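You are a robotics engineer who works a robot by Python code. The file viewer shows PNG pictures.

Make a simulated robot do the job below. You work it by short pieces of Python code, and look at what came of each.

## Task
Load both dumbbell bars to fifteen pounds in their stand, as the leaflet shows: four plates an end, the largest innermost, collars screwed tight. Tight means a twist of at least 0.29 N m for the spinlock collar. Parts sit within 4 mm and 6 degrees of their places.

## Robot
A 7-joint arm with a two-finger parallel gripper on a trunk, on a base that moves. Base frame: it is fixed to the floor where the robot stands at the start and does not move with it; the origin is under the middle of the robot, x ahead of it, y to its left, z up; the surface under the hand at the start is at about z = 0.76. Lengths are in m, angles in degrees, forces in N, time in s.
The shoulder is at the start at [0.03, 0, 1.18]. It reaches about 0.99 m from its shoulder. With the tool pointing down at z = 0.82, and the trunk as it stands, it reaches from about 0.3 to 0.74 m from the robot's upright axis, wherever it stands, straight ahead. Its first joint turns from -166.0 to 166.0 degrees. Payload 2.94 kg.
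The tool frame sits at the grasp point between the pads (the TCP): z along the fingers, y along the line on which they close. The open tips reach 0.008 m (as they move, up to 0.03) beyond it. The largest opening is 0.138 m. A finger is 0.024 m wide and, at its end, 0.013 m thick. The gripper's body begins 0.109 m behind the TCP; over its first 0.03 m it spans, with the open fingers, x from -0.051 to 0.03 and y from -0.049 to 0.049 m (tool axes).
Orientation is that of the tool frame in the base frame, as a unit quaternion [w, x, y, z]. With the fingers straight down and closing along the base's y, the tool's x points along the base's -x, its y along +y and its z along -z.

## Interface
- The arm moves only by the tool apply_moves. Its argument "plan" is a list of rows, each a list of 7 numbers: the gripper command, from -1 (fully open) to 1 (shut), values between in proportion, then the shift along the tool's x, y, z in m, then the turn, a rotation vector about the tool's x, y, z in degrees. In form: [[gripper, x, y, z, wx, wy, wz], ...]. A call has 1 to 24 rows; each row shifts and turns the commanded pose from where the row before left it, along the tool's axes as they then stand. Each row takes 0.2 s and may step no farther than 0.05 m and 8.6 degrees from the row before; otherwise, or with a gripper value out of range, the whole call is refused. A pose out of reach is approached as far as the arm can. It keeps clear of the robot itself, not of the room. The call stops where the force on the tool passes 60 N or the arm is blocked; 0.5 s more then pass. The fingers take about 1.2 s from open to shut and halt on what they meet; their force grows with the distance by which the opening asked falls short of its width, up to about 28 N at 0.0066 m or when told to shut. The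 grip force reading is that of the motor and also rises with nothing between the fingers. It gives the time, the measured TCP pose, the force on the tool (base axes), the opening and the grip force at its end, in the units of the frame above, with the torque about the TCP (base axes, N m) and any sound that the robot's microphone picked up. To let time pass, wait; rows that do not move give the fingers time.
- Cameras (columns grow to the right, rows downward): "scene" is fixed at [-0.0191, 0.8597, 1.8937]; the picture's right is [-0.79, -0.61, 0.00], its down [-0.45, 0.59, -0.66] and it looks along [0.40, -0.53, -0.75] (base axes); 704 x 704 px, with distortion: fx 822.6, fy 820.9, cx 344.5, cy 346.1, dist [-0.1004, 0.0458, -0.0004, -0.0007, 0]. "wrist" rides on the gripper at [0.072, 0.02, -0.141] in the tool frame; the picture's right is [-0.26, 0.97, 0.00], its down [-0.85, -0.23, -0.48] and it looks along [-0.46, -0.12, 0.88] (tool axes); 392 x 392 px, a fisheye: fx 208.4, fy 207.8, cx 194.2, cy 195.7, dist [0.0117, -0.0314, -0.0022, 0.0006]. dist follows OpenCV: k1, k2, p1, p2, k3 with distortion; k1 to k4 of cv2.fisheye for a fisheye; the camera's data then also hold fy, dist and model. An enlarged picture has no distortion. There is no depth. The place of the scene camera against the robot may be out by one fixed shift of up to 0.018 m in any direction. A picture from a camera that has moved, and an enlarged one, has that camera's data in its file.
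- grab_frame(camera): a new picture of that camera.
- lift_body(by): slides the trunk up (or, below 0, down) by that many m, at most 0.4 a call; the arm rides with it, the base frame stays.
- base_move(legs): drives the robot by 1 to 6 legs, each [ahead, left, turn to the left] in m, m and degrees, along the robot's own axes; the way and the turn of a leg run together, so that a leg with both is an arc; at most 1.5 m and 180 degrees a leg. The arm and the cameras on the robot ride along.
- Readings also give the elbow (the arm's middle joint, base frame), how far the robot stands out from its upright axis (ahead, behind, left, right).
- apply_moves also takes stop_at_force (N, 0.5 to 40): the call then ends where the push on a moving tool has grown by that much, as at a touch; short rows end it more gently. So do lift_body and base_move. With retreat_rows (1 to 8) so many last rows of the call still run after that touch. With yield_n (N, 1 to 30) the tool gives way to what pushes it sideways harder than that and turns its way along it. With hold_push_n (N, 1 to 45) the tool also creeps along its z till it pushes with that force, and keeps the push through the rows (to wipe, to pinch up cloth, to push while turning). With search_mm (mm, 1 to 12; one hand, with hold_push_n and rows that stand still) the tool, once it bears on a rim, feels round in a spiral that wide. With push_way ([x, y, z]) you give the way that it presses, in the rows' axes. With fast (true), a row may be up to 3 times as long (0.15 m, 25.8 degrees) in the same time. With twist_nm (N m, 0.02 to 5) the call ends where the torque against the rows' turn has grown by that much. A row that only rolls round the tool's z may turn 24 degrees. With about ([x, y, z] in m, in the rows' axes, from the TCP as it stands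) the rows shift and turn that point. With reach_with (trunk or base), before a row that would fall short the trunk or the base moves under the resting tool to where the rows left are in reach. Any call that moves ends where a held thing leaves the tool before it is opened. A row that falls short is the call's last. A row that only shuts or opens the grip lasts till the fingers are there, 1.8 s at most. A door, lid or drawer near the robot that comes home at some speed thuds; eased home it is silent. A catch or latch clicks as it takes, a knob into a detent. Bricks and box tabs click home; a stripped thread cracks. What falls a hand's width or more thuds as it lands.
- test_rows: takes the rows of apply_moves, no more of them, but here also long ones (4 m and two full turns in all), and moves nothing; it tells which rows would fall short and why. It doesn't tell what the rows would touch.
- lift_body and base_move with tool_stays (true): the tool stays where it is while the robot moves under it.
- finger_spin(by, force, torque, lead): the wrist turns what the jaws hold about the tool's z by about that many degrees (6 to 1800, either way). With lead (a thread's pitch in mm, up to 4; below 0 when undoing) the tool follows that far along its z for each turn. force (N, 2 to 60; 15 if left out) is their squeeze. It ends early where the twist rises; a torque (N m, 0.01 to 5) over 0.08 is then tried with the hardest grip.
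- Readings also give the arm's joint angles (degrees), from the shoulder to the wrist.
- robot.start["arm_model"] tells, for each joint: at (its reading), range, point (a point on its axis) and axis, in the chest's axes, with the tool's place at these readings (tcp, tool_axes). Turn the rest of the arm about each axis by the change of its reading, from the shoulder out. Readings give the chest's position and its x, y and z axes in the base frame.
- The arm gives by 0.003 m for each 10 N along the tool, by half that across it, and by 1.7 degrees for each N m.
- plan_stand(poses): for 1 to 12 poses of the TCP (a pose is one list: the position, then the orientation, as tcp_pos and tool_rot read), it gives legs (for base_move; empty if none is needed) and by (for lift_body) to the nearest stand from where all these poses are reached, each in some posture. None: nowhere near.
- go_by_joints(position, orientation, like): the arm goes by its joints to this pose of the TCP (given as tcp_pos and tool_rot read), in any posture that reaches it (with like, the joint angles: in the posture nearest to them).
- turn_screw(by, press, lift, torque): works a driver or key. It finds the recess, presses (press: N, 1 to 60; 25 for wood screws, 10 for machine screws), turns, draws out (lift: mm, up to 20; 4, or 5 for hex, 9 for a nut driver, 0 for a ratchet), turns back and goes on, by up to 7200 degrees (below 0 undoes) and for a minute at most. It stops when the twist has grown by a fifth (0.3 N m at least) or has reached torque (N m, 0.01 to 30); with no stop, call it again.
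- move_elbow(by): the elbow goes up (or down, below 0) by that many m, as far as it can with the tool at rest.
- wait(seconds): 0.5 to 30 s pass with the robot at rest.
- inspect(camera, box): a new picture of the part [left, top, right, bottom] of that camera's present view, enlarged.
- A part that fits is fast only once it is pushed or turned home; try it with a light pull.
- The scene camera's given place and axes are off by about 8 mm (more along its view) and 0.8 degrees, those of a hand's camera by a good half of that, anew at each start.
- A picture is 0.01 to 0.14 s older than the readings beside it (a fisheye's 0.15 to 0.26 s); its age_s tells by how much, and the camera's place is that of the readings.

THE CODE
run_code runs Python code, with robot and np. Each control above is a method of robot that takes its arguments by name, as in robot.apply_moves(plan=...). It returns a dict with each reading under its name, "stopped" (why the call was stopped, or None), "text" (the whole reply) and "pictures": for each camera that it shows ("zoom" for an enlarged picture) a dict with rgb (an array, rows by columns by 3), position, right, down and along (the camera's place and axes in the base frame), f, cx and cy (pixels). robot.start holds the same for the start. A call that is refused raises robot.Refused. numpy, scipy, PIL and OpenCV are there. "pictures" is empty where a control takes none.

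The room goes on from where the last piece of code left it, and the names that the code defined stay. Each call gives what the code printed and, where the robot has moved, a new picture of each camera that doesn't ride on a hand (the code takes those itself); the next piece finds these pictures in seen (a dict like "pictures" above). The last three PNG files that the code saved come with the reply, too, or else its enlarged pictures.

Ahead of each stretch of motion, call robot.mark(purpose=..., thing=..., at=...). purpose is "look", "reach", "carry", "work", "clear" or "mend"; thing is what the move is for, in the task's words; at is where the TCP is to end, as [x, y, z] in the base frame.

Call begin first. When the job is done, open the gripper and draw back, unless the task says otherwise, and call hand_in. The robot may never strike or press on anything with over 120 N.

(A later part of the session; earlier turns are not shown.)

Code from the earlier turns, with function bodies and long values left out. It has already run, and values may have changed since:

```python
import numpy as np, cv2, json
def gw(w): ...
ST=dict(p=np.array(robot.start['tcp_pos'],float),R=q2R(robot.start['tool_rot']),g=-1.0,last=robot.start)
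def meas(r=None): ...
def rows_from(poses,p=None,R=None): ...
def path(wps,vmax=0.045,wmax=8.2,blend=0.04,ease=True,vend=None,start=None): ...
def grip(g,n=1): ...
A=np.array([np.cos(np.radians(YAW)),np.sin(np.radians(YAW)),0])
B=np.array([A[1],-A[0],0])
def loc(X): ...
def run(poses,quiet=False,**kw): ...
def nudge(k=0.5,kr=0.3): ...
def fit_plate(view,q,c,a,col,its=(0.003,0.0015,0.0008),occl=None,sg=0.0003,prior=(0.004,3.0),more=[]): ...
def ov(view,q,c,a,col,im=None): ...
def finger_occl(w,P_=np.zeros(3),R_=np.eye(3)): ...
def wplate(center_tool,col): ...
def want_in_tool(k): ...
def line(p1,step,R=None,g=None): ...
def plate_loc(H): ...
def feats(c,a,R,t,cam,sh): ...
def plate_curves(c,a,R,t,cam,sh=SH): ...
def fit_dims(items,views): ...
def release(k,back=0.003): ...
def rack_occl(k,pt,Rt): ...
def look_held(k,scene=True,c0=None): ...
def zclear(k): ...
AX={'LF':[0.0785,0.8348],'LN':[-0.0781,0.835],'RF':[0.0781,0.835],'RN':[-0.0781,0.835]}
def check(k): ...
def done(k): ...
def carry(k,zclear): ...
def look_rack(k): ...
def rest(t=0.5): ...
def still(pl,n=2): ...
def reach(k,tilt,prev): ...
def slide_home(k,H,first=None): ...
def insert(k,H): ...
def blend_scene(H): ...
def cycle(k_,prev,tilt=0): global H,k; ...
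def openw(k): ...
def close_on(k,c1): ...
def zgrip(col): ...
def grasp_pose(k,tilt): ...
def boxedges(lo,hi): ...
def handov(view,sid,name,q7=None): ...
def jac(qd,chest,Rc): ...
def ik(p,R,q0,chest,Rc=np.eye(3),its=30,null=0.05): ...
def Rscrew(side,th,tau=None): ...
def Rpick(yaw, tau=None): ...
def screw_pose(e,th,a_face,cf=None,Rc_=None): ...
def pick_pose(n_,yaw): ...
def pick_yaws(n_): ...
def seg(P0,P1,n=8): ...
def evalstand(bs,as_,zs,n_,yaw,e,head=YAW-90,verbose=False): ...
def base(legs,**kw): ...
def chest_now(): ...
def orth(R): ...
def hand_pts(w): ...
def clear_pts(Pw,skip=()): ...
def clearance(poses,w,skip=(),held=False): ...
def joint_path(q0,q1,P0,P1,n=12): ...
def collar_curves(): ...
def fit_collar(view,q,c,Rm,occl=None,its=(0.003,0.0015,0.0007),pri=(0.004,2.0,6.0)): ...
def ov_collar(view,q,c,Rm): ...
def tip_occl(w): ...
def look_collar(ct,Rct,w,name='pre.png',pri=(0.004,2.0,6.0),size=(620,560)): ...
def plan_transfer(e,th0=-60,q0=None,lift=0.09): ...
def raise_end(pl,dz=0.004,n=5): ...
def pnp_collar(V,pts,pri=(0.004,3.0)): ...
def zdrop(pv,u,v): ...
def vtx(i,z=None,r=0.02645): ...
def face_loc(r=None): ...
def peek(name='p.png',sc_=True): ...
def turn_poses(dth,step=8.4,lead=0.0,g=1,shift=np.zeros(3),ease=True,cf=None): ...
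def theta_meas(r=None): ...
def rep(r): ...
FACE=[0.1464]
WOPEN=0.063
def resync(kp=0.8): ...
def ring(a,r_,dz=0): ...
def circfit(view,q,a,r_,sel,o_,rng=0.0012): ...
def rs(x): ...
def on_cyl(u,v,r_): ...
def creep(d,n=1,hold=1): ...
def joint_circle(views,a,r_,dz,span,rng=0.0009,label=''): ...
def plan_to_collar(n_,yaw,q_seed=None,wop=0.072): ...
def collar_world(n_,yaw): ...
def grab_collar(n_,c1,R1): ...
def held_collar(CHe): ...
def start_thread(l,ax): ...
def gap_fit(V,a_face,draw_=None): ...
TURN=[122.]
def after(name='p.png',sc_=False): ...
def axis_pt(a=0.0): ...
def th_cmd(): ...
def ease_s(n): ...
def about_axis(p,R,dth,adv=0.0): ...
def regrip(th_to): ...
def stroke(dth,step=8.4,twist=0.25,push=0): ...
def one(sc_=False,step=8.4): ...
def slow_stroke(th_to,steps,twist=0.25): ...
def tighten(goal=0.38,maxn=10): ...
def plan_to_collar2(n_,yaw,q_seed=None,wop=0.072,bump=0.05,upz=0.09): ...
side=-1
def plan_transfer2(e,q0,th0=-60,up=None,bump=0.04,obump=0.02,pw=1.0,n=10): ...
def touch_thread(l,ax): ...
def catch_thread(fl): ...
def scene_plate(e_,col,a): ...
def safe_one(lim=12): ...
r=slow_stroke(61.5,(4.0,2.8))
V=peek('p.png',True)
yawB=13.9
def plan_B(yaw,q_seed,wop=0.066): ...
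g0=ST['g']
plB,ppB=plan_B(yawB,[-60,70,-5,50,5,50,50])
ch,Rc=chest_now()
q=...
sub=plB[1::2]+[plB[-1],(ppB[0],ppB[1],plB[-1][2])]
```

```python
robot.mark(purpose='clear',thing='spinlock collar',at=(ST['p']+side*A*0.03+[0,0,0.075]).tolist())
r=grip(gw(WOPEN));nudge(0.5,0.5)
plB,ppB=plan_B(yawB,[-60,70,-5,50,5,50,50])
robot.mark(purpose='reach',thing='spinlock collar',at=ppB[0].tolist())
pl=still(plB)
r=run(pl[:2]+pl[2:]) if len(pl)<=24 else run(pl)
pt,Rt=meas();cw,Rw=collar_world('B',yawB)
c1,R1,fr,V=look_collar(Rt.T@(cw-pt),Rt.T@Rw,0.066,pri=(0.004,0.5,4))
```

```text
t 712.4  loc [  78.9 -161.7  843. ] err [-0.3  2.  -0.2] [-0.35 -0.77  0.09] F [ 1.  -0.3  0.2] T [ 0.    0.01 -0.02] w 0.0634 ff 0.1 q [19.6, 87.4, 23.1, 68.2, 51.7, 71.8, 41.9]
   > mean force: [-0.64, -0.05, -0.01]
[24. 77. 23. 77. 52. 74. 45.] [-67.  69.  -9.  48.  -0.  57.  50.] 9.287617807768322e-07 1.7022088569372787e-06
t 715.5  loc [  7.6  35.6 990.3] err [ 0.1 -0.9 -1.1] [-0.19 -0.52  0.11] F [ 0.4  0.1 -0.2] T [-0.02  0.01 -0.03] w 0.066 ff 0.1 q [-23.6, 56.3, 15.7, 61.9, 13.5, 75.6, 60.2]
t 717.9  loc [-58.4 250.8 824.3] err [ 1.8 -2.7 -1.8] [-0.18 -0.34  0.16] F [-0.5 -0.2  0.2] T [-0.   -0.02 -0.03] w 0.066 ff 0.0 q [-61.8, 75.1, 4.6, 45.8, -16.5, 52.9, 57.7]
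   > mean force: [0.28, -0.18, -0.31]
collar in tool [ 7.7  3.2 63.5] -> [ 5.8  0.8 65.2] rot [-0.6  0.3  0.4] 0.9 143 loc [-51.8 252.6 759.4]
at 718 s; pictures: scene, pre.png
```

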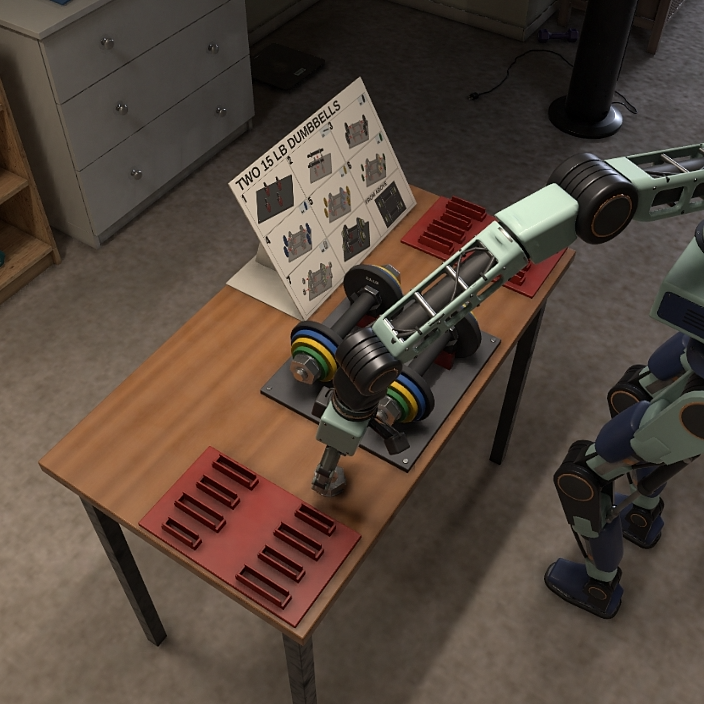

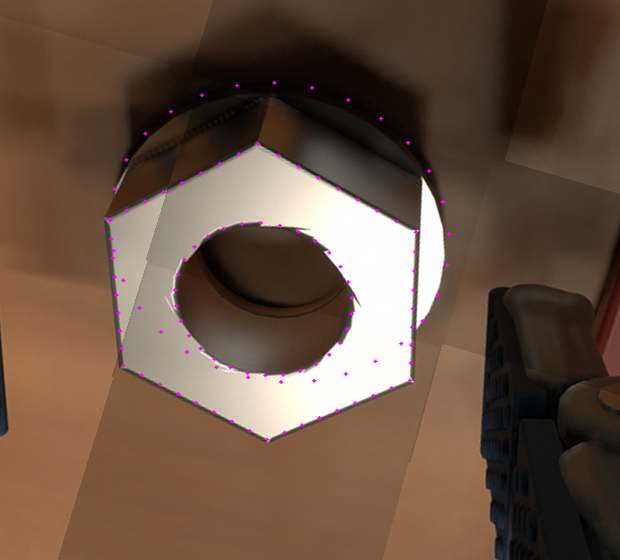

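```python
CHe=grab_collar('B',c1,R1)
e='RN';side=-1;nudge(0.4,0.2)
AX['RN']=[-0.0777,0.8356]
def plan_last(q0,th0=-60,n=12):
    ch,Rc=chest_now();qn=ST['last']['joint angles']
    st=(ST['p']+[0,0,0.11],ST['R'])
    qa,er=ik(*st,qn,ch,Rc,its=20,null=0.0)
    s0=screw_pose(e,th0,0.166);hi=(s0[0]+[0,0,0.03]+side*A*0.028,s0[1])
    qb,er2=ik(*hi,q0,ch,Rc,its=30,null=0.0);print(np.round(qa),np.round(qb),er,er2)
    jp=joint_path(qa,qb,st,hi,n=n);wps=[(st[0],st[1],1)]
    for i,(p,R) in enumerate(jp):
        s=(i+1)/n;u=1-(1-s)**1.35;p=st[0]*(1-u)+hi[0]*u
        if i<n-1: p[2]+=0.105*np.sin(np.pi*s)**0.75
        wps.append((p,R,1))
    pl=path(wps,vmax=0.042,blend=0.02,ease=False)
    pl=[(ST['p']+[0,0,0.012],ST['R'],1)]+pl+[(s0[0]+[0,0,dz]+side*A*da,s0[1],1) for dz,da in((0.018,0.021),(0.010,0.012),(0.005,0.004),(0.003,0))]
    return pl,s0
plT,s0=plan_last([42,86,23,107,57,58,-58])
ch,Rc=chest_now();q=ST['last']['joint angles']
for i,(p,R,g) in enumerate(plT):
    q,er=ik(p,R,q,ch,Rc,null=0.0);print(i,np.round(loc(p)*1000),np.round(R[:,2],2),np.round(q),clearance([(p,R)],0.046,held=True))
sub=plT[1::2]+[plT[-1]]
print(robot.test_rows(plan=rows_from(sub))['text'])
rw=np.array(rows_from(plT));print(np.linalg.norm(rw[:,1:4],axis=1).max(),np.linalg.norm(rw[:,4:],axis=1).max())
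V=peek('p.png',False)
```

```text
collar [-52.5 252.5 759.7] target [-58.9 251.6 798.1]
t 719.1  loc [-60.9 252.4 796.7] err [-0.9 -1.  -2.6] [-0.24 -0.45  0.01] F [-0.2 -0.3  0.6] T [-0.03  0.01  0.  ] w 0.066 ff 0.0 q [-62.1, 78.8, 4.3, 42.9, -16.4, 52.2, 58.3]
  off (tool) [-2. -1. -1.]
t 720.3  loc [-60.4 252.4 796.5] err [-0.4 -1.  -2.8] [-0.25 -0.22  0.01] F [ 0.4 -0.7  0.4] T [-0.04 -0.03 -0.02] w 0.0461 ff 27.2 q [-62.1, 79.0, 4.3, 42.6, -16.4, 52.3, 58.2]
   > mean force: [0.27, -0.05, 0.28]
  expected in hand [-0.7  0.  36.8]
[-61.  67.   5.  48. -16.  59.  57.] [ 45.  79.  22. 109.  55.  63. -54.] 1.7107101935255078e-05 8.868109366032135e-08
0 [-60. 253. 810.] [ 0.19  0.04 -0.98] [-62.  77.   5.  44. -16.  53.  58.] {'table': (-0.006, 0), 'stand': (0.047, 0), 'rack': (0.024, 0), 'bells': (0.052, 0)}
1 [-60. 253. 838.] [ 0.19  0.04 -0.98] [-62.  74.   5.  46. -16.  54.  58.] {'table': (0.022, 0), 'stand': (0.058, 0), 'rack': (0.039, 0), 'bells': (0.052, 0)}
2 [-60. 253. 878.] [ 0.19  0.04 -0.98] [-61.  70.   5.  48. -16.  56.  57.] {}
3 [-61. 244. 913.] [ 0.16  0.03 -0.99] [-60.  66.   6.  49. -15.  60.  56.] {}
4 [-62. 211. 935.] [ 0.07 -0.   -1.  ] [-56.  62.   8.  52. -12.  64.  52.] {'bells': (0.056, 0)}
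5 [-64. 175. 951.] [-0.04 -0.02 -1.  ] [-51.  59.  11.  56.  -9.  68.  49.] {'bells': (0.047, 0)}
6 [-66. 137. 965.] [-0.16 -0.02 -0.99] [-45.  56.  13.  60.  -5.  71.  45.] {'bells': (0.032, 0)}
7 [-67.  98. 976.] [-0.28  0.   -0.96] [-38.  54.  16.  65.  -1.  73.  41.] {'bells': (0.023, 0)}
8 [-69.  59. 984.] [-0.39  0.07 -0.92] [-30.  52.  19.  71.   4.  73.  36.] {'bells': (0.033, 0)}
9 [-71.  22. 988.] [-0.48  0.16 -0.86] [-22.  50.  21.  77.   9.  73.  30.] {'bells': (0.054, 0)}
10 [-73. -12. 990.] [-0.54  0.26 -0.8 ] [-14.  49.  23.  82.  14.  72.  24.] {}
11 [-74. -45. 989.] [-0.57  0.37 -0.73] [-6. 49. 25. 87. 18. 71. 18.] {'bells': (0.05, 0)}
12 [-76. -75. 984.] [-0.58  0.48 -0.66] [ 2. 50. 26. 92. 23. 69. 11.] {'bells': (0.042, 0)}
13 [ -77. -103.  978.] [-0.55  0.6  -0.58] [ 9. 51. 28. 96. 27. 68.  4.] {'bells': (0.036, 0)}
14 [ -78. -129.  969.] [-0.51  0.7  -0.51] [ 16.  54.  29. 100.  30.  66.  -3.] {'bells': (0.032, 0)}
15 [ -79. -152.  958.] [-0.44  0.79 -0.43] [ 23.  57.  29. 103.  33.  65. -10.] {'bells': (0.034, 0)}
16 [ -80. -173.  945.] [-0.35  0.86 -0.36] [ 30.  60.  30. 106.  36.  63. -18.] {'bells': (0.037, 0)}
17 [ -81. -193.  931.] [-0.25  0.92 -0.29] [ 36.  65.  30. 108.  39.  61. -25.] {'bells': (0.04, 0)}
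18 [ -82. -209.  915.] [-0.14  0.96 -0.22] [ 42.  70.  30. 109.  41.  60. -32.] {'bells': (0.039, 0)}
19 [ -83. -222.  893.] [-0.02  0.99 -0.16] [ 47.  76.  30. 110.  43.  58. -39.] {'bells': (0.03, 0)}
20 [ -83. -232.  869.] [ 0.1   0.99 -0.1 ] [ 52.  83.  30. 109.  45.  56. -47.] {'rack': (0.037, 0), 'bells': (0.027, 0)}
21 [ -83. -225.  857.] [ 0.1   0.99 -0.1 ] [ 52.  85.  30. 108.  45.  55. -48.] {'table': (0.05, 0), 'stand': (0.054, 0), 'rack': (0.025, 0), 'bells': (0.017, 0)}
22 [ -83. -216.  849.] [ 0.1   0.99 -0.1 ] [ 51.  86.  30. 108.  46.  54. -49.] {'table': (0.042, 0), 'stand': (0.042, 0), 'rack': (0.017, 0), 'bells': (0.008, 0)}
23 [ -83. -208.  844.] [ 0.1   0.99 -0.1 ] [ 51.  87.  30. 107.  46.  53. -49.] {'table': (0.037, 0), 'stand': (0.035, 0), 'rack': (0.012, 0), 'bells': (0.0, 0)}
24 [ -83. -204.  842.] [ 0.1   0.99 -0.1 ] [ 50.  88.  30. 107.  46.  53. -49.] {'table': (0.035, 0), 'stand': (0.032, 0), 'rack': (0.01, 0), 'bells': (-0.004, 0)}
every row is in reach
0.04026048545410251 7.874708439682069
at 720 s; pictures: scene, p.png
```

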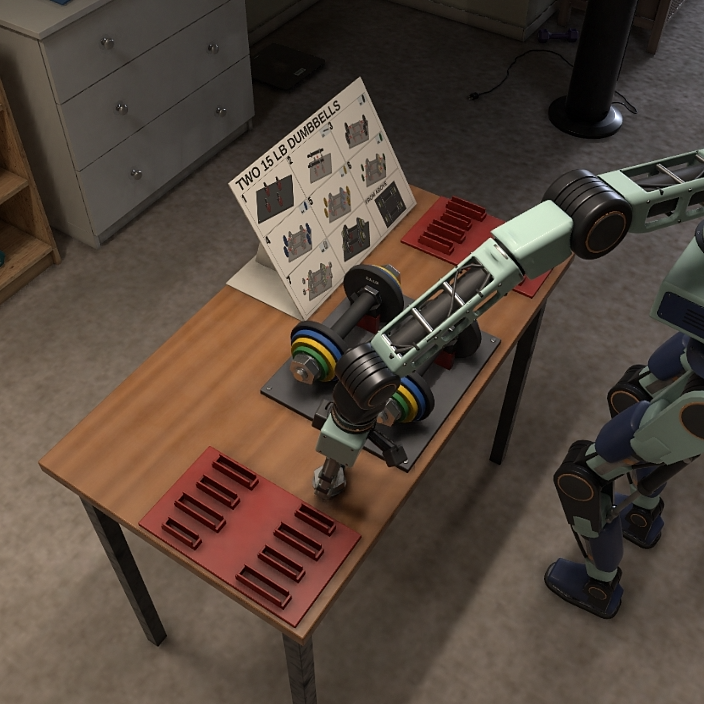

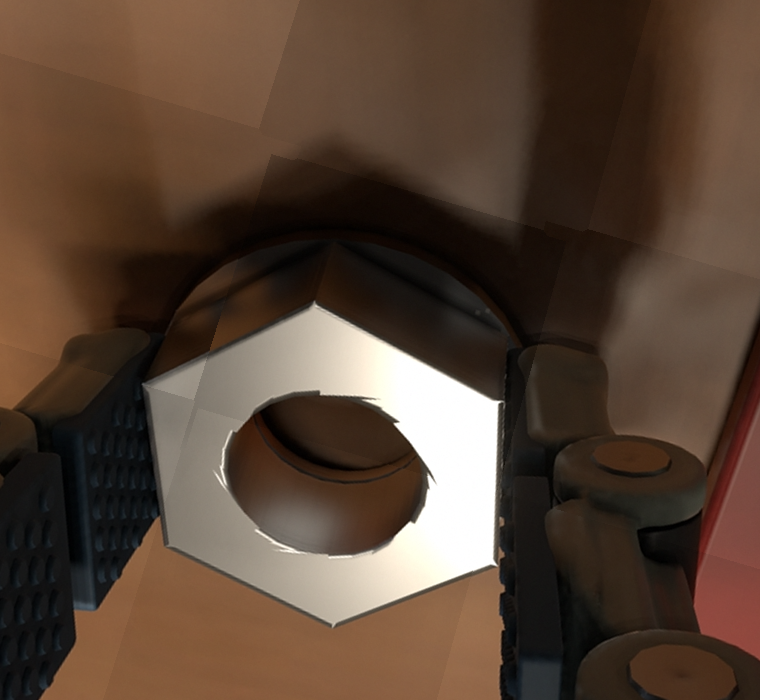

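```python
plT=[(p+np.array([0,0,0.012*np.exp(-((i-7)/3.5)**2)]),R,g) for i,(p,R,g) in enumerate(plT)]
robot.mark(purpose='carry',thing='spinlock collar',at=screw_pose(e,-60,0.149)[0].tolist())
r=run(still(plT,2))
assert not r['stopped'] and r['grip_width']>0.044
CH,l,ax=held_collar(CHe)
```

```text
t 723.6  loc [ -76.5 -104.5  976. ] err [ 0.5 -1.8 -2.2] [ 0.1  -0.24 -0.19] F [ 0.1  1.  -2.2] T [-0.06 -0.01  0.01] w 0.0461 ff 27.3 q [9.3, 51.6, 27.6, 96.5, 26.6, 67.6, 3.2]
t 726.3  loc [ -82.6 -205.8  843.5] err [ 0.6 -1.4  1.8] [-0.17 -0.21  0.12] F [ 0.2  0.7 -1.6] T [-0.07  0.02  0.03] w 0.0461 ff 27.3 q [50.2, 87.5, 30.3, 107.3, 46.1, 52.9, -49.5]
   > mean force: [-0.2, -0.06, -2.07]
  g [ -79.1 -116.8  835.6] 0.89 101
  y [ -79.  -106.6  835.6] 0.95 66
in hand [-0.2  0.  38.4] 89 face [ -75.9 -168.   839.7] axis seen [-79.  836.2] lean [-0.04 -0.14]
at 726 s; pictures: scene, held.png
```

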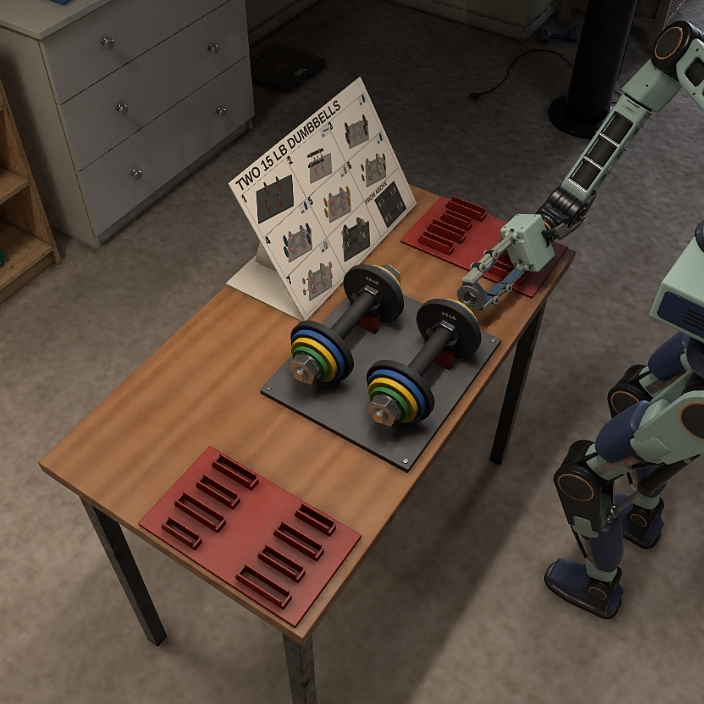

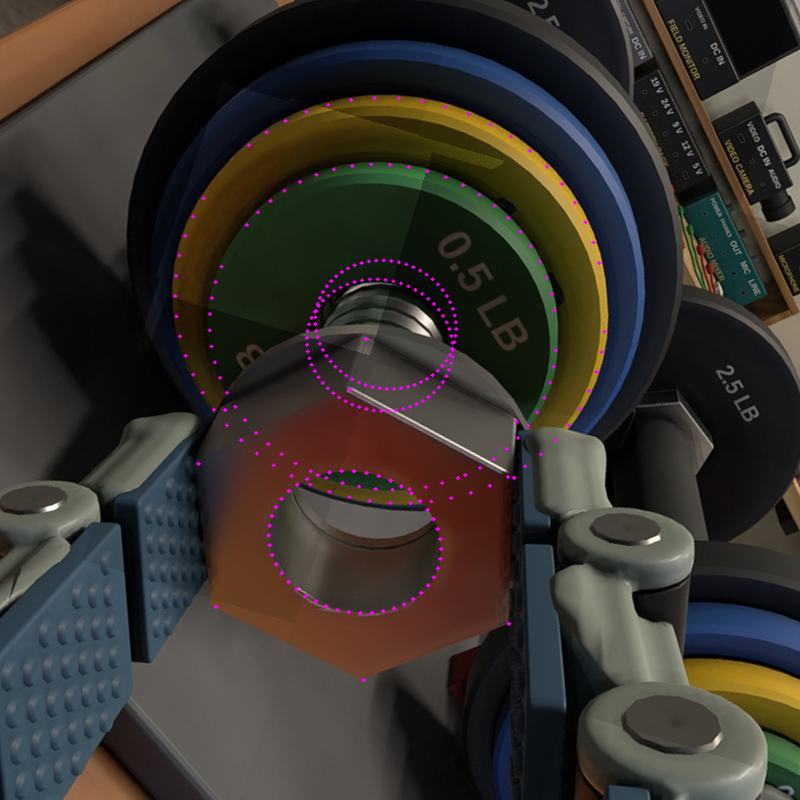

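```python
AX['RN']=[-0.0782,0.8357]
def touch_thread(l,ax):
    tb=0.5*(ax[0]+AX[e][0]);tz=0.5*(ax[2]+AX[e][1])
    d=(tb-l[0])*B+np.array([0,0,tz-l[2]]);err=meas()[0]-ST['p'];d=d+0.3*(err-A*(err@A))
    p1=ST['p']+d-side*A*0.003;rem=side*l[1]-0.003-0.150
    s=[0,0.004]+list(np.arange(0.007,rem+0.008,0.002))
    r=run([(p1-side*A*x,ST['R'],1) for x in s],stop_at_force=6);fl=face_loc();print('touch',np.round(fl*1000,1))
    return fl,r
fl,r=touch_thread(l,ax);rep(r)
V=peek('p.png',True);gap_fit(V,0.149)
```

```text
t 728.8 STOP loc [ -82.6 -186.9  839.2] err [ 2.2  0.2 -0.4] [-0.12 -0.32  0.02] F [ 0.7 -2.1 -0.1] T [-0.07 -0.02 -0.05] w 0.0461 ff 28.1 q [49.6, 89.0, 31.4, 108.3, 47.3, 50.2, -51.0]
   > stopped in row 10: the force on the tool changed by as much as was asked; the commanded pose now lies on the row's line, as far along as the tool got
touch [ -76.1 -149.2  835.4]
   theta -60.3 face [ -76.1 -149.2  835.4] twist 0.013
   gap 28.1 tracked 27.4 axis [-78.2 836.4] green face 123.5 in tool [ 1.4 -0.2 35.6] inl 0.78
at 729 s; pictures: scene, p.png
```

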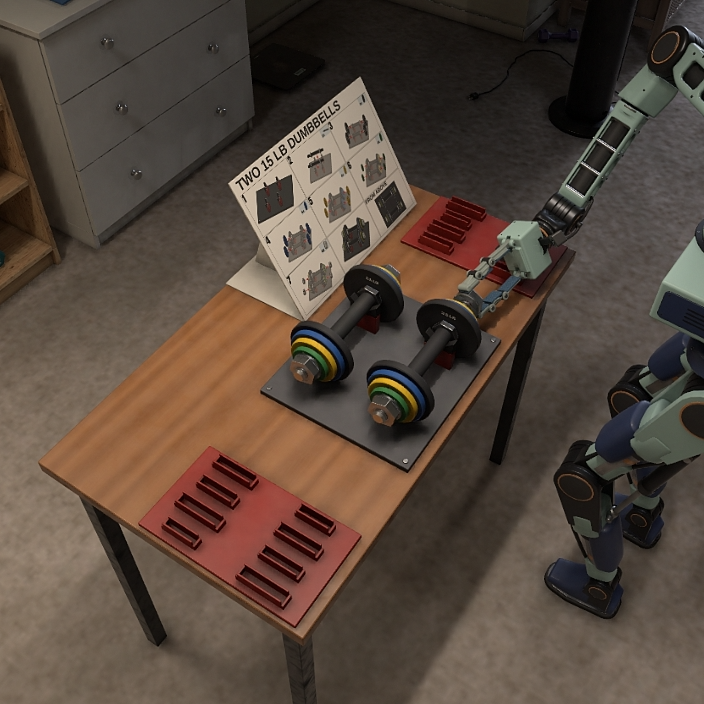

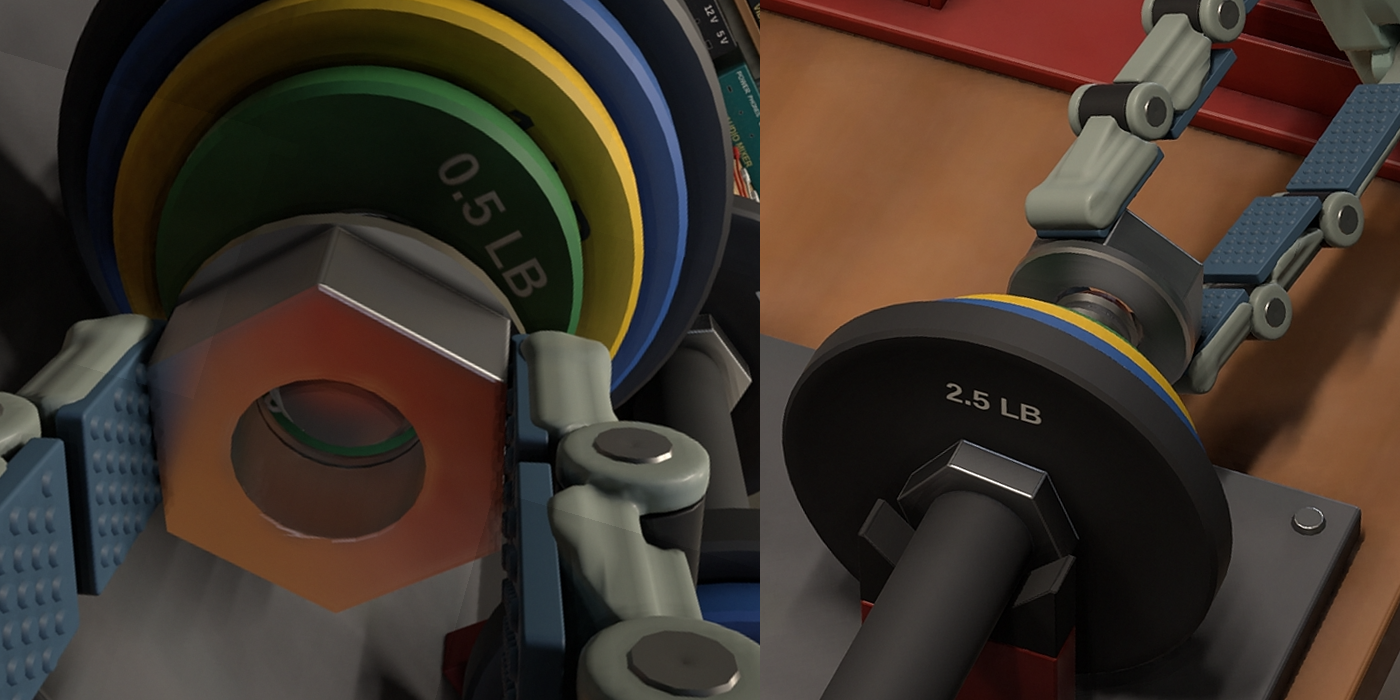

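```python
AX['RN']=[-0.0779,0.8357]
catch_thread(fl)
V=peek('p.png',True);gap_fit(V,FACE[0]);print(FACE,TURN)
```

```text
t 732.3  loc [ -72.2 -184.8  839.2] err [-1.2 -2.3 -0.3] [ 0.01 -0.51  0.04] F [-1.1 -5.8 -0.7] T [ 0.06 -0.02 -0.01] w 0.0461 ff 27.5 q [19.8, 81.9, 10.6, 90.6, 55.5, 80.3, 74.0]
   theta 61.3 face [ -78.8 -147.2  835.6] twist 0.024
advance 2.0667785357667556
t 733.4  loc [ -72.2 -184.8  839.2] err [-1.1  4.2 -0.5] [ 0.03 -0.44 -0.04] F [-1.7  7.2 -2. ] T [ 0.01 -0.02 -0.06] w 0.0461 ff 27.5 q [19.8, 81.9, 10.5, 90.5, 55.4, 80.4, 74.1]
   > mean force: [-2.28, 6.65, -1.51]
   theta 61.4 face [ -78.7 -147.2  835.6] twist 0.014
pull -6.7944231240912565 moved -0.010012624449190488
   gap 26.3 tracked 25.6 axis [-77.2 836.4] green face 123.5 in tool [ 1.2  0.2 35.3] inl 0.89
[np.float64(0.1471775334813726)] [np.float64(121.62671743784436)]
at 733 s; pictures: scene, p.png
```

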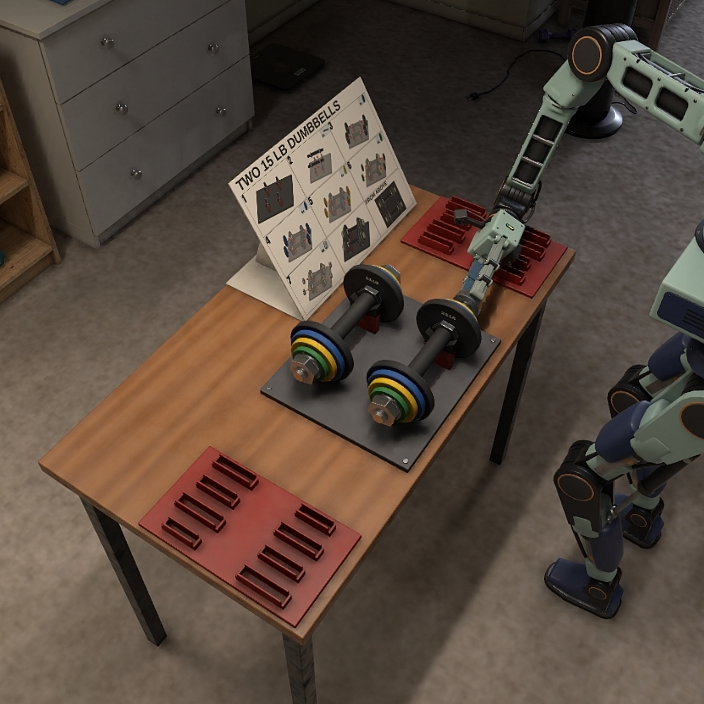

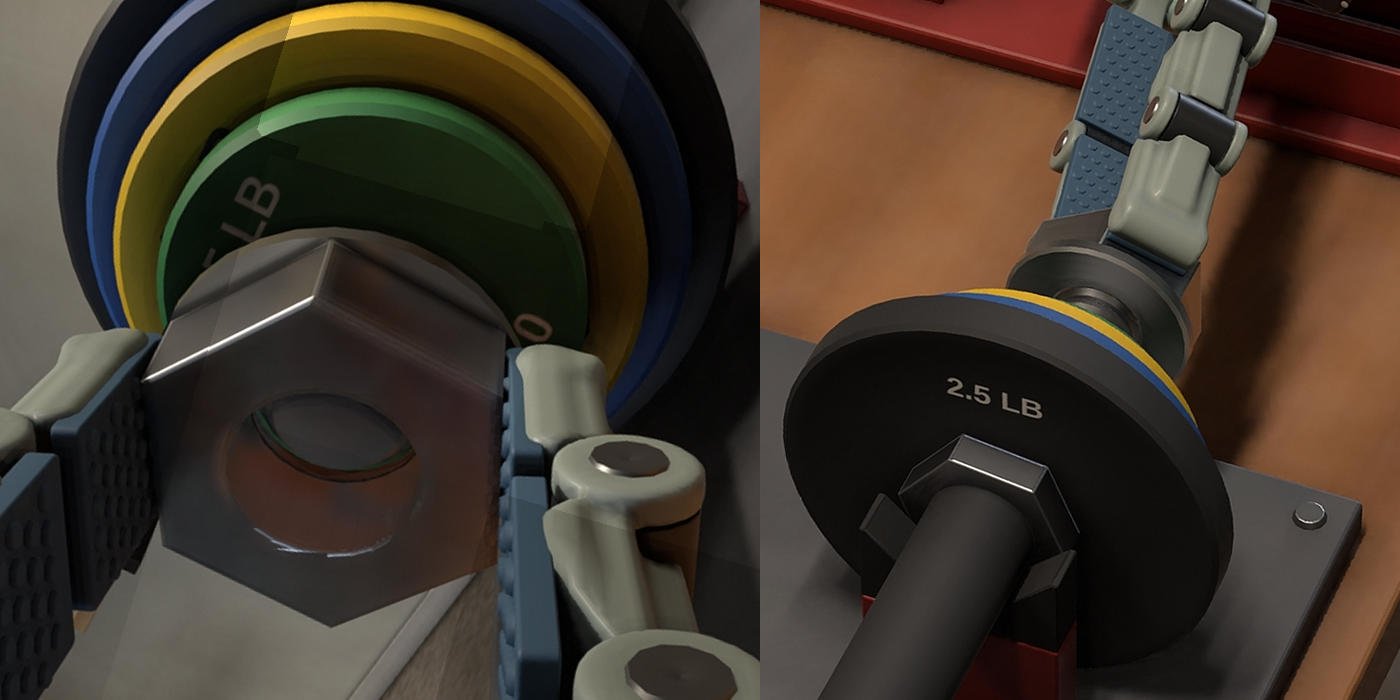

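```python
CH=np.array([0.0003,0,0.0401]);FACE[0]=0.1474;AX['RN']=[-0.0780,0.8357]
for i in range(3): safe_one()
print(FACE,TURN)
```

```text
t 738.8  loc [ -84.5 -187.4  838.2] err [-0.2 -0.5 -1.3] [-0.01 -0.29  0.05] F [0.8 0.1 0.4] T [-0.01  0.03  0.01] w 0.0461 ff 27.5 q [49.5, 88.9, 31.4, 108.1, 47.0, 50.4, -49.3]
   theta -58.9 face [ -78.2 -147.9  834.4] twist -0.036
t 742.3  loc [ -72.8 -183.9  838.9] err [-0.6  1.3 -1. ] [-0.06 -0.08  0.2 ] F [-2.7  2.8 -7.9] T [ 0.05 -0.09 -0.04] w 0.0461 ff 27.7 q [19.8, 81.8, 10.5, 90.5, 55.3, 80.3, 74.4]
   theta 61.6 face [ -79.4 -144.5  835.4] twist 0.051
   gap 24.1 tracked 23.8 axis [-77.7 836.3] green face 122.1 in tool [ 2.   0.1 37.9] inl 0.79
t 748.6  loc [ -83.4 -186.3  838.9] err [ 0.9 -1.5 -0.7] [-0.05 -0.14  0.06] F [-0.7 -0.8 -0.7] T [-0.03  0.03 -0.04] w 0.0461 ff 26.8 q [49.4, 88.9, 31.5, 108.3, 47.1, 50.1, -49.0]
   theta -58.5 face [ -77.2 -146.9  835. ] twist -0.025
t 752.2  loc [ -72.1 -183.6  838.8] err [ 0.1  0.1 -0. ] [-0.13 -0.08  0.1 ] F [ -0.2   3.5 -10.7] T [-0.01 -0.07  0.02] w 0.0461 ff 27.4 q [19.8, 81.8, 10.7, 90.6, 55.3, 80.1, 74.3]
   theta 61.5 face [ -78.6 -144.2  835.2] twist -0.0
   gap 22.2 tracked 21.8 axis [-77.  836.1] green face 123.5 in tool [ 1.8  0.1 38. ] inl 0.83
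t 758.2  loc [ -84.7 -182.6  840.7] err [-0.5  0.3  1.2] [-0.25 -0.03 -0.05] F [-1.1 -0.3  0.7] T [-0.01  0.02  0.  ] w 0.0461 ff 28.1 q [49.5, 88.8, 31.7, 109.0, 47.5, 49.3, -49.5]
   theta -58.5 face [ -78.4 -143.2  836.7] twist -0.021
t 762.3  loc [ -71.5 -180.1  839.1] err [-0.7  0.6  0.1] [-0.05  0.03  0.04] F [ 0.6 -0.3  1.6] T [-0.12 -0.01 -0.01] w 0.0461 ff 27.9 q [19.5, 81.9, 11.0, 90.3, 55.5, 80.1, 74.6]
   theta 61.5 face [ -78.1 -140.6  835.6] twist 0.02
   gap 20.4 tracked 19.9 axis [-77.8 835.6] green face 122.9 in tool [-0.1  0.1 37.4] inl 0.82
[np.float64(0.14157264370912884)] [np.float64(482.2702532011559)]
at 762 s; pictures: scene, p.png
```

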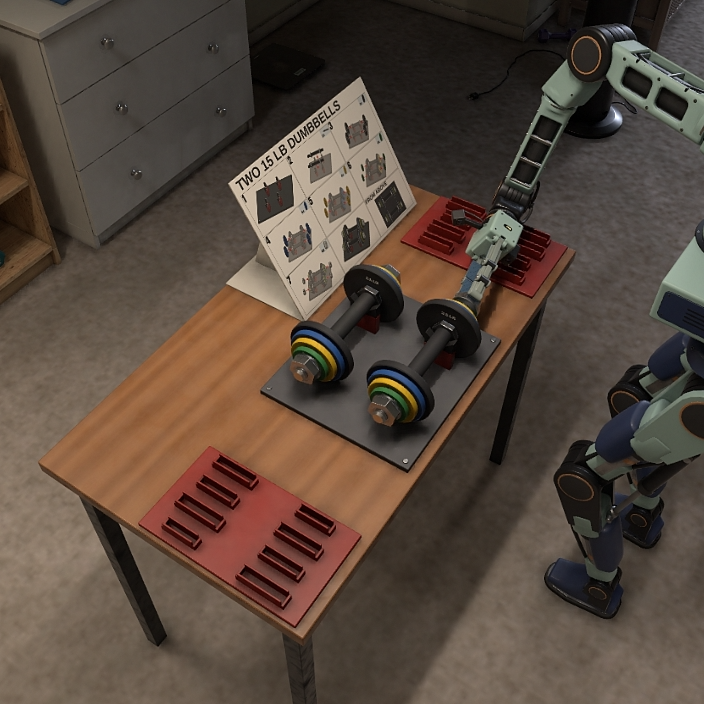

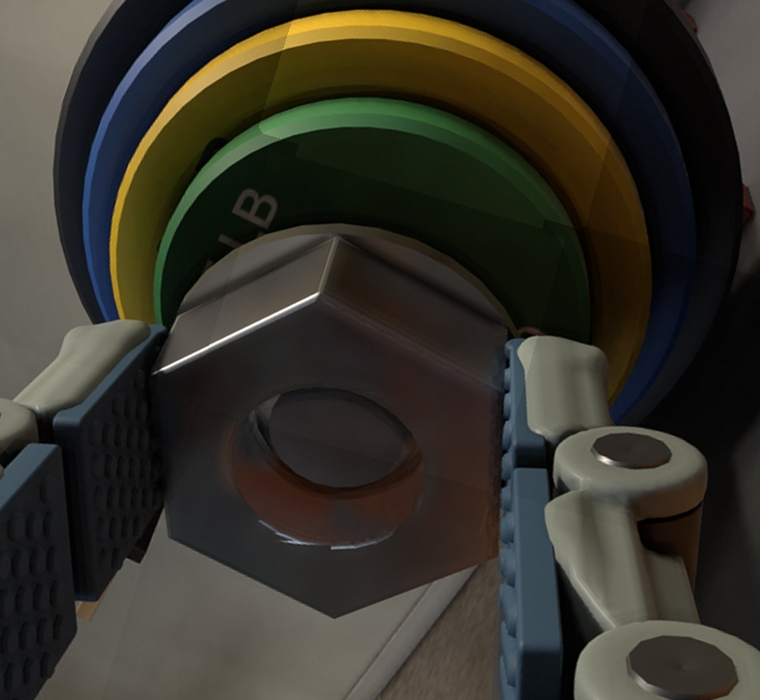

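```python
AX['RN']=[-0.0780,0.8353]
for i in range(4): safe_one(14)
print(FACE,TURN)
```

```text
t 767.6  loc [ -82.4 -180.5  838.2] err [ 1.9  0.5 -0.9] [ 0.15 -0.18 -0.08] F [ 0.1 -0.9  0. ] T [ 0.02 -0.05  0.05] w 0.0461 ff 28.0 q [48.6, 88.8, 31.4, 108.6, 48.4, 50.0, -50.1]
   theta -58.7 face [ -76.  -141.1  834.5] twist 0.051
t 771.3  loc [ -73.1 -178.7  838.1] err [-0.4 -0.3  0.1] [-0.03  0.09 -0.04] F [ 3.5  1.1 -3.5] T [ 0.01 -0.11 -0.05] w 0.0461 ff 27.5 q [19.3, 81.5, 10.8, 91.4, 56.1, 79.7, 74.1]
   theta 61.7 face [ -79.6 -139.3  834.6] twist 0.076
   gap 18.4 tracked 18.0 axis [-77.6 835.5] green face 123.3 in tool [ 2.   0.1 37.3] inl 0.83
t 776.7  loc [ -85.8 -178.9  840.7] err [-1.5  0.1  1.5] [-0.1  -0.13  0.15] F [-0.1 -0.7 -0.6] T [ 0.01 -0.01  0.01] w 0.0461 ff 27.3 q [48.7, 88.3, 31.5, 109.2, 48.3, 49.6, -49.7]
   theta -58.4 face [ -79.6 -139.5  836.8] twist 0.015
t 780.2  loc [ -69.4 -178.4  839.3] err [ 0.6 -1.6  0.2] [ 0.47 -0.03 -0.08] F [-1.  -1.2  4. ] T [ 0.27 -0.03  0.  ] w 0.0461 ff 27.6 q [19.3, 81.9, 11.0, 90.5, 56.1, 80.2, 74.5]
   theta 61.6 face [ -75.8 -138.9  836.2] twist 0.058
   gap 16.3 tracked 16.0 axis [-76.5 835.8] green face 123.7 in tool [-0.5  0.1 39.1] inl 0.79
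t 785.5  loc [ -83.  -177.7  839.9] err [ 1.3 -0.7  0.7] [-0.04 -0.22  0.14] F [-0.3  0.4  0.9] T [-0.03  0.03  0.  ] w 0.0461 ff 27.4 q [48.0, 88.4, 31.1, 108.8, 49.3, 50.2, -50.4]
   theta -58.6 face [ -76.8 -138.3  836. ] twist -0.037
t 789.0  loc [ -72.7 -176.8  839.1] err [-1.1 -1.1  1.3] [ 0.28  0.06 -0.29] F [ 0.2 -0.8  5.4] T [ 0.1   0.02 -0.06] w 0.0461 ff 27.5 q [19.0, 81.8, 10.8, 91.1, 56.5, 80.0, 74.1]
   theta 61.7 face [ -79.  -137.3  835.8] twist 0.01
   gap 14.4 tracked 14.1 axis [-77.5 836.6] green face 123.9 in tool [ 2.   0.1 38.7] inl 0.79
t 794.5  loc [ -84.4 -174.3  840.5] err [-0.1  0.8  1.3] [ 0.31 -0.12 -0.22] F [2.7 0.3 4.1] T [ 0.04 -0.09  0.  ] w 0.0461 ff 27.7 q [48.2, 88.9, 31.5, 109.2, 49.5, 49.4, -50.7]
   theta -58.4 face [ -77.9 -134.9  836.9] twist 0.057
t 798.0  loc [ -72.  -171.7  838.2] err [-1.1  0.9 -0.7] [ 0.18 -0.37 -0.14] F [ 0.1 -1.7  6.3] T [ 0.03 -0.   -0.02] w 0.0461 ff 27.8 q [19.0, 81.6, 11.3, 91.5, 56.6, 79.1, 73.7]
   theta 61.2 face [ -78.4 -132.2  834.7] twist 0.042
   gap 12.1 tracked 12.1 axis [-77.7 835.3] green face 123.0 in tool [ 0.6  0.  37.4] inl 0.75
[np.float64(0.1337107964768987)] [np.float64(962.6299751515219)]
at 798 s; pictures: scene, p.png
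```

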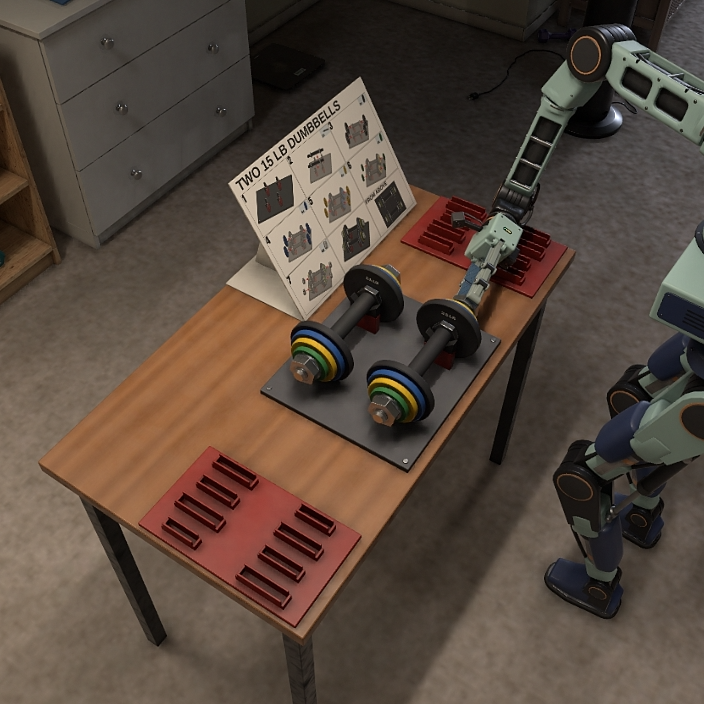

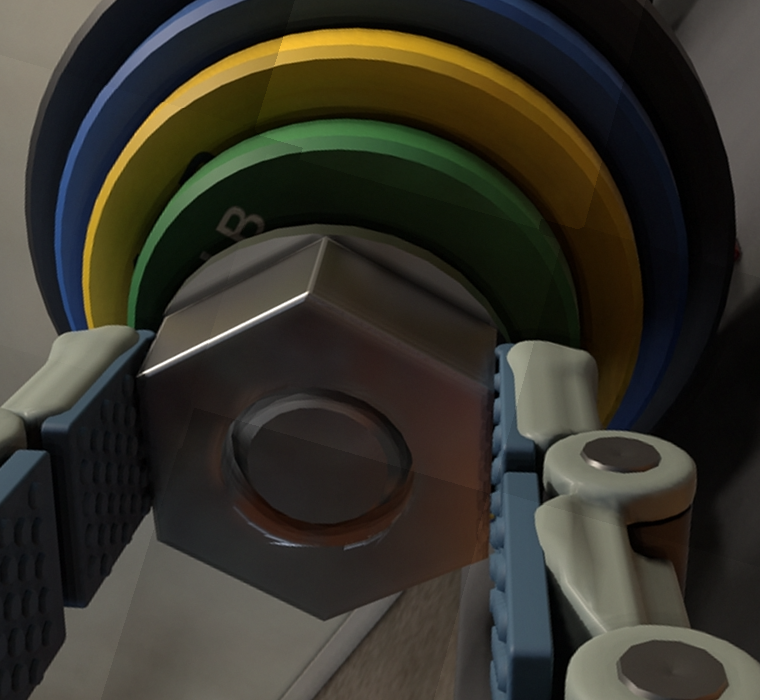

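```python
AX['RN']=[-0.0780,0.8355]
for i in range(4):
    regrip(round(theta_meas()-120,1))
    r=stroke(61.5-theta_meas());assert not r['stopped'] and np.linalg.norm(r['contact_force'])<14
    V=peek('p.png',False);gp,af,ct=gap_fit(V,FACE[0])
    assert abs(gp-(FACE[0]-0.1216))<0.005
regrip(round(theta_meas()-120,1))
r=slow_stroke(61.5,(8.4,5.0))
V=peek('p.png',True);gap_fit(V,FACE[0]);print(FACE,TURN)
```

```text
t 803.4  loc [ -82.9 -173.5  838.8] err [ 1.4 -0.4 -0.5] [ 0.05 -0.11 -0.3 ] F [2.1 1.4 4.9] T [-0.01 -0.04 -0.02] w 0.0461 ff 27.7 q [48.4, 89.2, 32.0, 109.0, 49.0, 48.9, -50.8]
   theta -58.9 face [ -76.4 -134.1  835. ] twist -0.001
t 806.9  loc [ -73.  -172.   838.3] err [-0.3 -0.3 -0.5] [0.14 0.38 0.01] F [-1.9 -0.9  4.8] T [-0.02 -0.01 -0.06] w 0.0461 ff 28.0 q [18.8, 81.8, 11.3, 91.3, 56.3, 79.2, 74.5]
   theta 62.0 face [ -79.5 -132.6  834.9] twist 0.046
   gap 10.2 tracked 10.1 axis [-77.1 836.3] green face 123.3 in tool [ 2.8  0.1 38.4] inl 0.76
t 812.4  loc [ -83.2 -172.5  838.8] err [ 1.  -1.4 -0.6] [ 0.05 -0.03  0.19] F [ 1.7 -3.3  4.6] T [ 0.12 -0.06  0.05] w 0.0461 ff 27.4 q [48.1, 89.1, 32.0, 108.9, 48.8, 49.0, -49.5]
   theta -58.0 face [ -77.1 -133.1  834.9] twist 0.024
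t 815.9  loc [ -73.6 -169.2  838.3] err [-1.   0.2 -0.7] [ 0.08 -0.24 -0.04] F [ 1.  -1.   2.9] T [ 0.07 -0.03  0.04] w 0.0461 ff 27.5 q [19.1, 81.7, 11.7, 91.7, 56.4, 78.7, 73.7]
   theta 61.3 face [ -80.  -129.7  834.9] twist 0.05
   gap 9.2 tracked 8.1 axis [-78.  835.9] green face 122.5 in tool [ 2.   0.1 37.7] inl 0.77
t 821.0  loc [ -82.8 -169.9  839.2] err [ 1.4 -0.8 -0.1] [ 0.1  -0.21 -0.15] F [ 2.9 -1.5  4.8] T [-0.1   0.01  0.  ] w 0.0461 ff 27.5 q [47.7, 89.0, 31.8, 109.3, 50.1, 48.9, -51.5]
   theta -58.9 face [ -76.4 -130.5  835.5] twist -0.049
t 824.5  loc [ -72.9 -168.6  838.2] err [-0.5 -1.3 -0.5] [-0.04  0.14  0.01] F [-0.   1.4 -1. ] T [ 0.21 -0.07 -0.03] w 0.0461 ff 27.5 q [18.5, 81.5, 11.4, 91.8, 56.8, 78.8, 74.1]
   theta 61.8 face [ -79.4 -129.2  834.7] twist 0.068
   gap 8.0 tracked 6.1 axis [-77.2 836.2] green face 123.9 in tool [ 2.4  0.  36.8] inl 0.85
t 829.8  loc [ -85.3 -167.3  840.4] err [-1.  -0.1  1. ] [ 0.12  0.14 -0.17] F [ 3.  -0.7  4.3] T [ 0.19 -0.03 -0.03] w 0.0461 ff 27.6 q [47.4, 88.7, 31.6, 109.9, 51.1, 48.8, -51.7]
   theta -58.1 face [ -78.9 -127.8  836.6] twist -0.005
t 833.3  loc [ -72.1 -166.   839.9] err [-1.3 -0.9  0.1] [-0.03  0.39  0.01] F [0.  5.9 2.1] T [ 0.08  0.01 -0.01] w 0.0461 ff 27.6 q [18.2, 81.4, 11.4, 91.7, 57.1, 78.9, 74.2]
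   theta 61.8 face [ -78.6 -126.6  836.4] twist -0.001
   gap 4.2 tracked 4.1 axis [-78.2 836.7] green face 123.6 in tool [ 0.5 -0.  38.9] inl 0.92
t 839.0  loc [ -83.1 -167.8  838.4] err [ 1.2 -2.7 -1. ] [-0.14 -0.24 -0.  ] F [3.4 1.7 2.6] T [-0.08  0.01  0.05] w 0.0461 ff 27.9 q [47.5, 88.9, 31.9, 109.5, 50.4, 48.5, -51.2]
   theta -58.4 face [ -76.8 -128.4  834.5] twist -0.035
t 843.5  loc [ -73.2 -166.3  838.5] err [-0.6 -1.  -0.6] [0.   0.14 0.16] F [-2.2  0.2  3.7] T [ 0.22 -0.02 -0.14] w 0.0461 ff 27.6 q [18.4, 81.6, 11.6, 91.7, 56.9, 78.7, 74.2]
   theta 61.8 face [ -79.8 -126.9  835. ] twist 0.048
   gap 3.4 tracked 2.1 axis [-77.8 836. ] green face 123.9 in tool [ 2.4  0.1 39.1] inl 0.86
[np.float64(0.12369445889266177)] [np.float64(1563.6102302057388)]
at 844 s; pictures: scene, p.png
```

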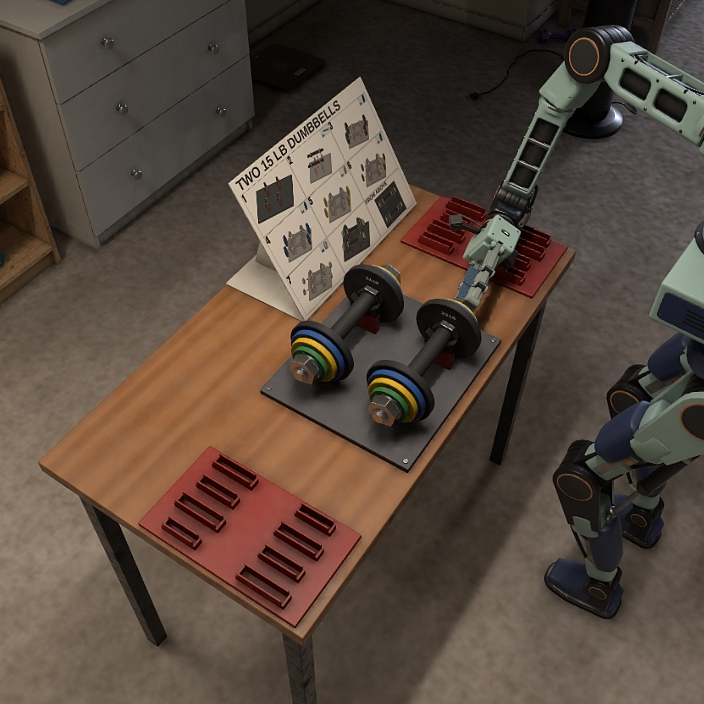

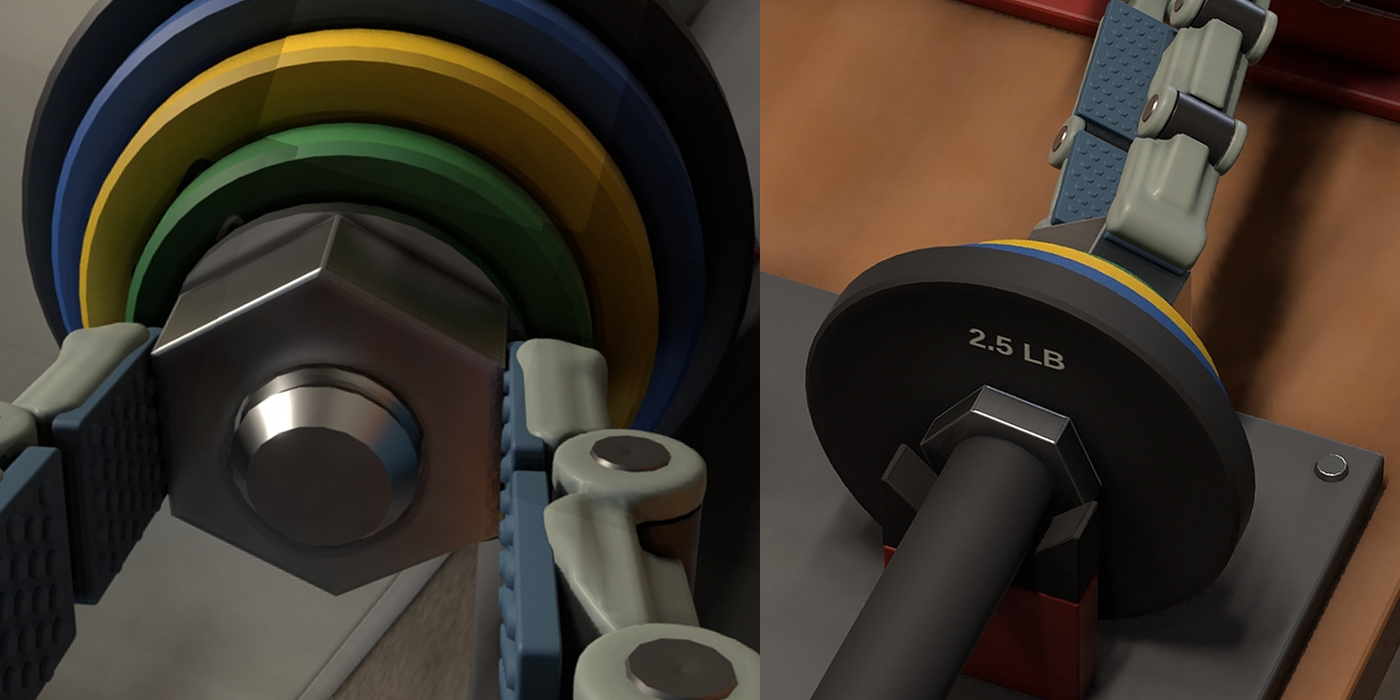

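```python
regrip(round(theta_meas()-120,1))
r=slow_stroke(61.5,(4.0,2.8))
print(FACE,TURN)
if r['stopped']:
    tw=tighten();print('twist',tw)
V=peek('p.png',True);gap_fit(V,FACE[0])
```

```text
t 849.6  loc [ -83.6 -163.6  840.5] err [ 0.7 -0.4  1.1] [-0.34 -0.22 -0.12] F [-0.6 -0.6  2.6] T [-0.2   0.    0.18] w 0.0461 ff 27.2 q [47.4, 89.2, 32.4, 109.9, 50.5, 47.6, -51.4]
   theta -58.4 face [ -77.2 -124.2  836.4] twist -0.018
t 854.2 STOP loc [ -76.4 -162.1  842.2] err [-0.2  0.1 -0.3] [ 0.16 -1.94 -0.05] F [ 0.5  1.2 -0.5] T [ 0.08  0.14 -0.27] w 0.0461 ff 27.9 q [29.2, 78.2, 20.9, 104.2, 56.4, 60.9, 16.8]
   > stopped in row 20: the torque grew by the amount asked; the commanded pose is now the measured one
   theta 6.7 face [ -77.2 -122.6  834.9] twist -0.149
clock: 854.2
tcp_pos: [0.4379, -0.0974, 0.8422]
tool_rot: [-0.496, 0.552, 0.538, 0.4]
contact_force: [0.4, 1.2, -0.5]
ft_torque: [0.07, 0.15, -0.27]
grip_width: 0.0461
finger_force: 27.9
joint angles: [29.2, 78.2, 20.9, 104.2, 56.4, 60.9, 16.8]
elbow: [0.3867, -0.4627, 1.2225]
joints allow a turn about the tool's z of: [160.0, -260.0]
trunk travel left (down, up): [-0.4, 0.053]
robot x, y, heading: [0.0405, -0.2985, -0.2]
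stands out: [0.467, 0.283, 0.283, 0.283]
chest position: [0.0402, -0.2978, 1.1797]
chest axes: [[1.0, -0.004, 0.0], [0.004, 1.0, -0.0001], [0.0, 0.0001, 1.0]]
stopped in row 20: the torque grew by the amount asked; the commanded pose is now the measured one
[np.float64(0.12260867994589639)] [np.float64(1628.756967011662)]
t 854.6 cmd 7.7 theta 6.69 twist 0.186 F [-1.1, -0.8, -0.3] T [-0.02, -0.18, -0.49] w 0.0461  []
t 855.1 cmd 8.4 theta 6.85 twist 0.539 F [-2.3, -1.0, -0.1] T [0.05, -0.52, -0.04] w 0.0461  []
twist 0.5394653017915899
   gap 1.0 tracked 1.0 axis [-77.5 836.8] green face 123.4 in tool [ 1.8 -0.1 37.8] inl 0.87
at 855 s; pictures: scene, p.png
```

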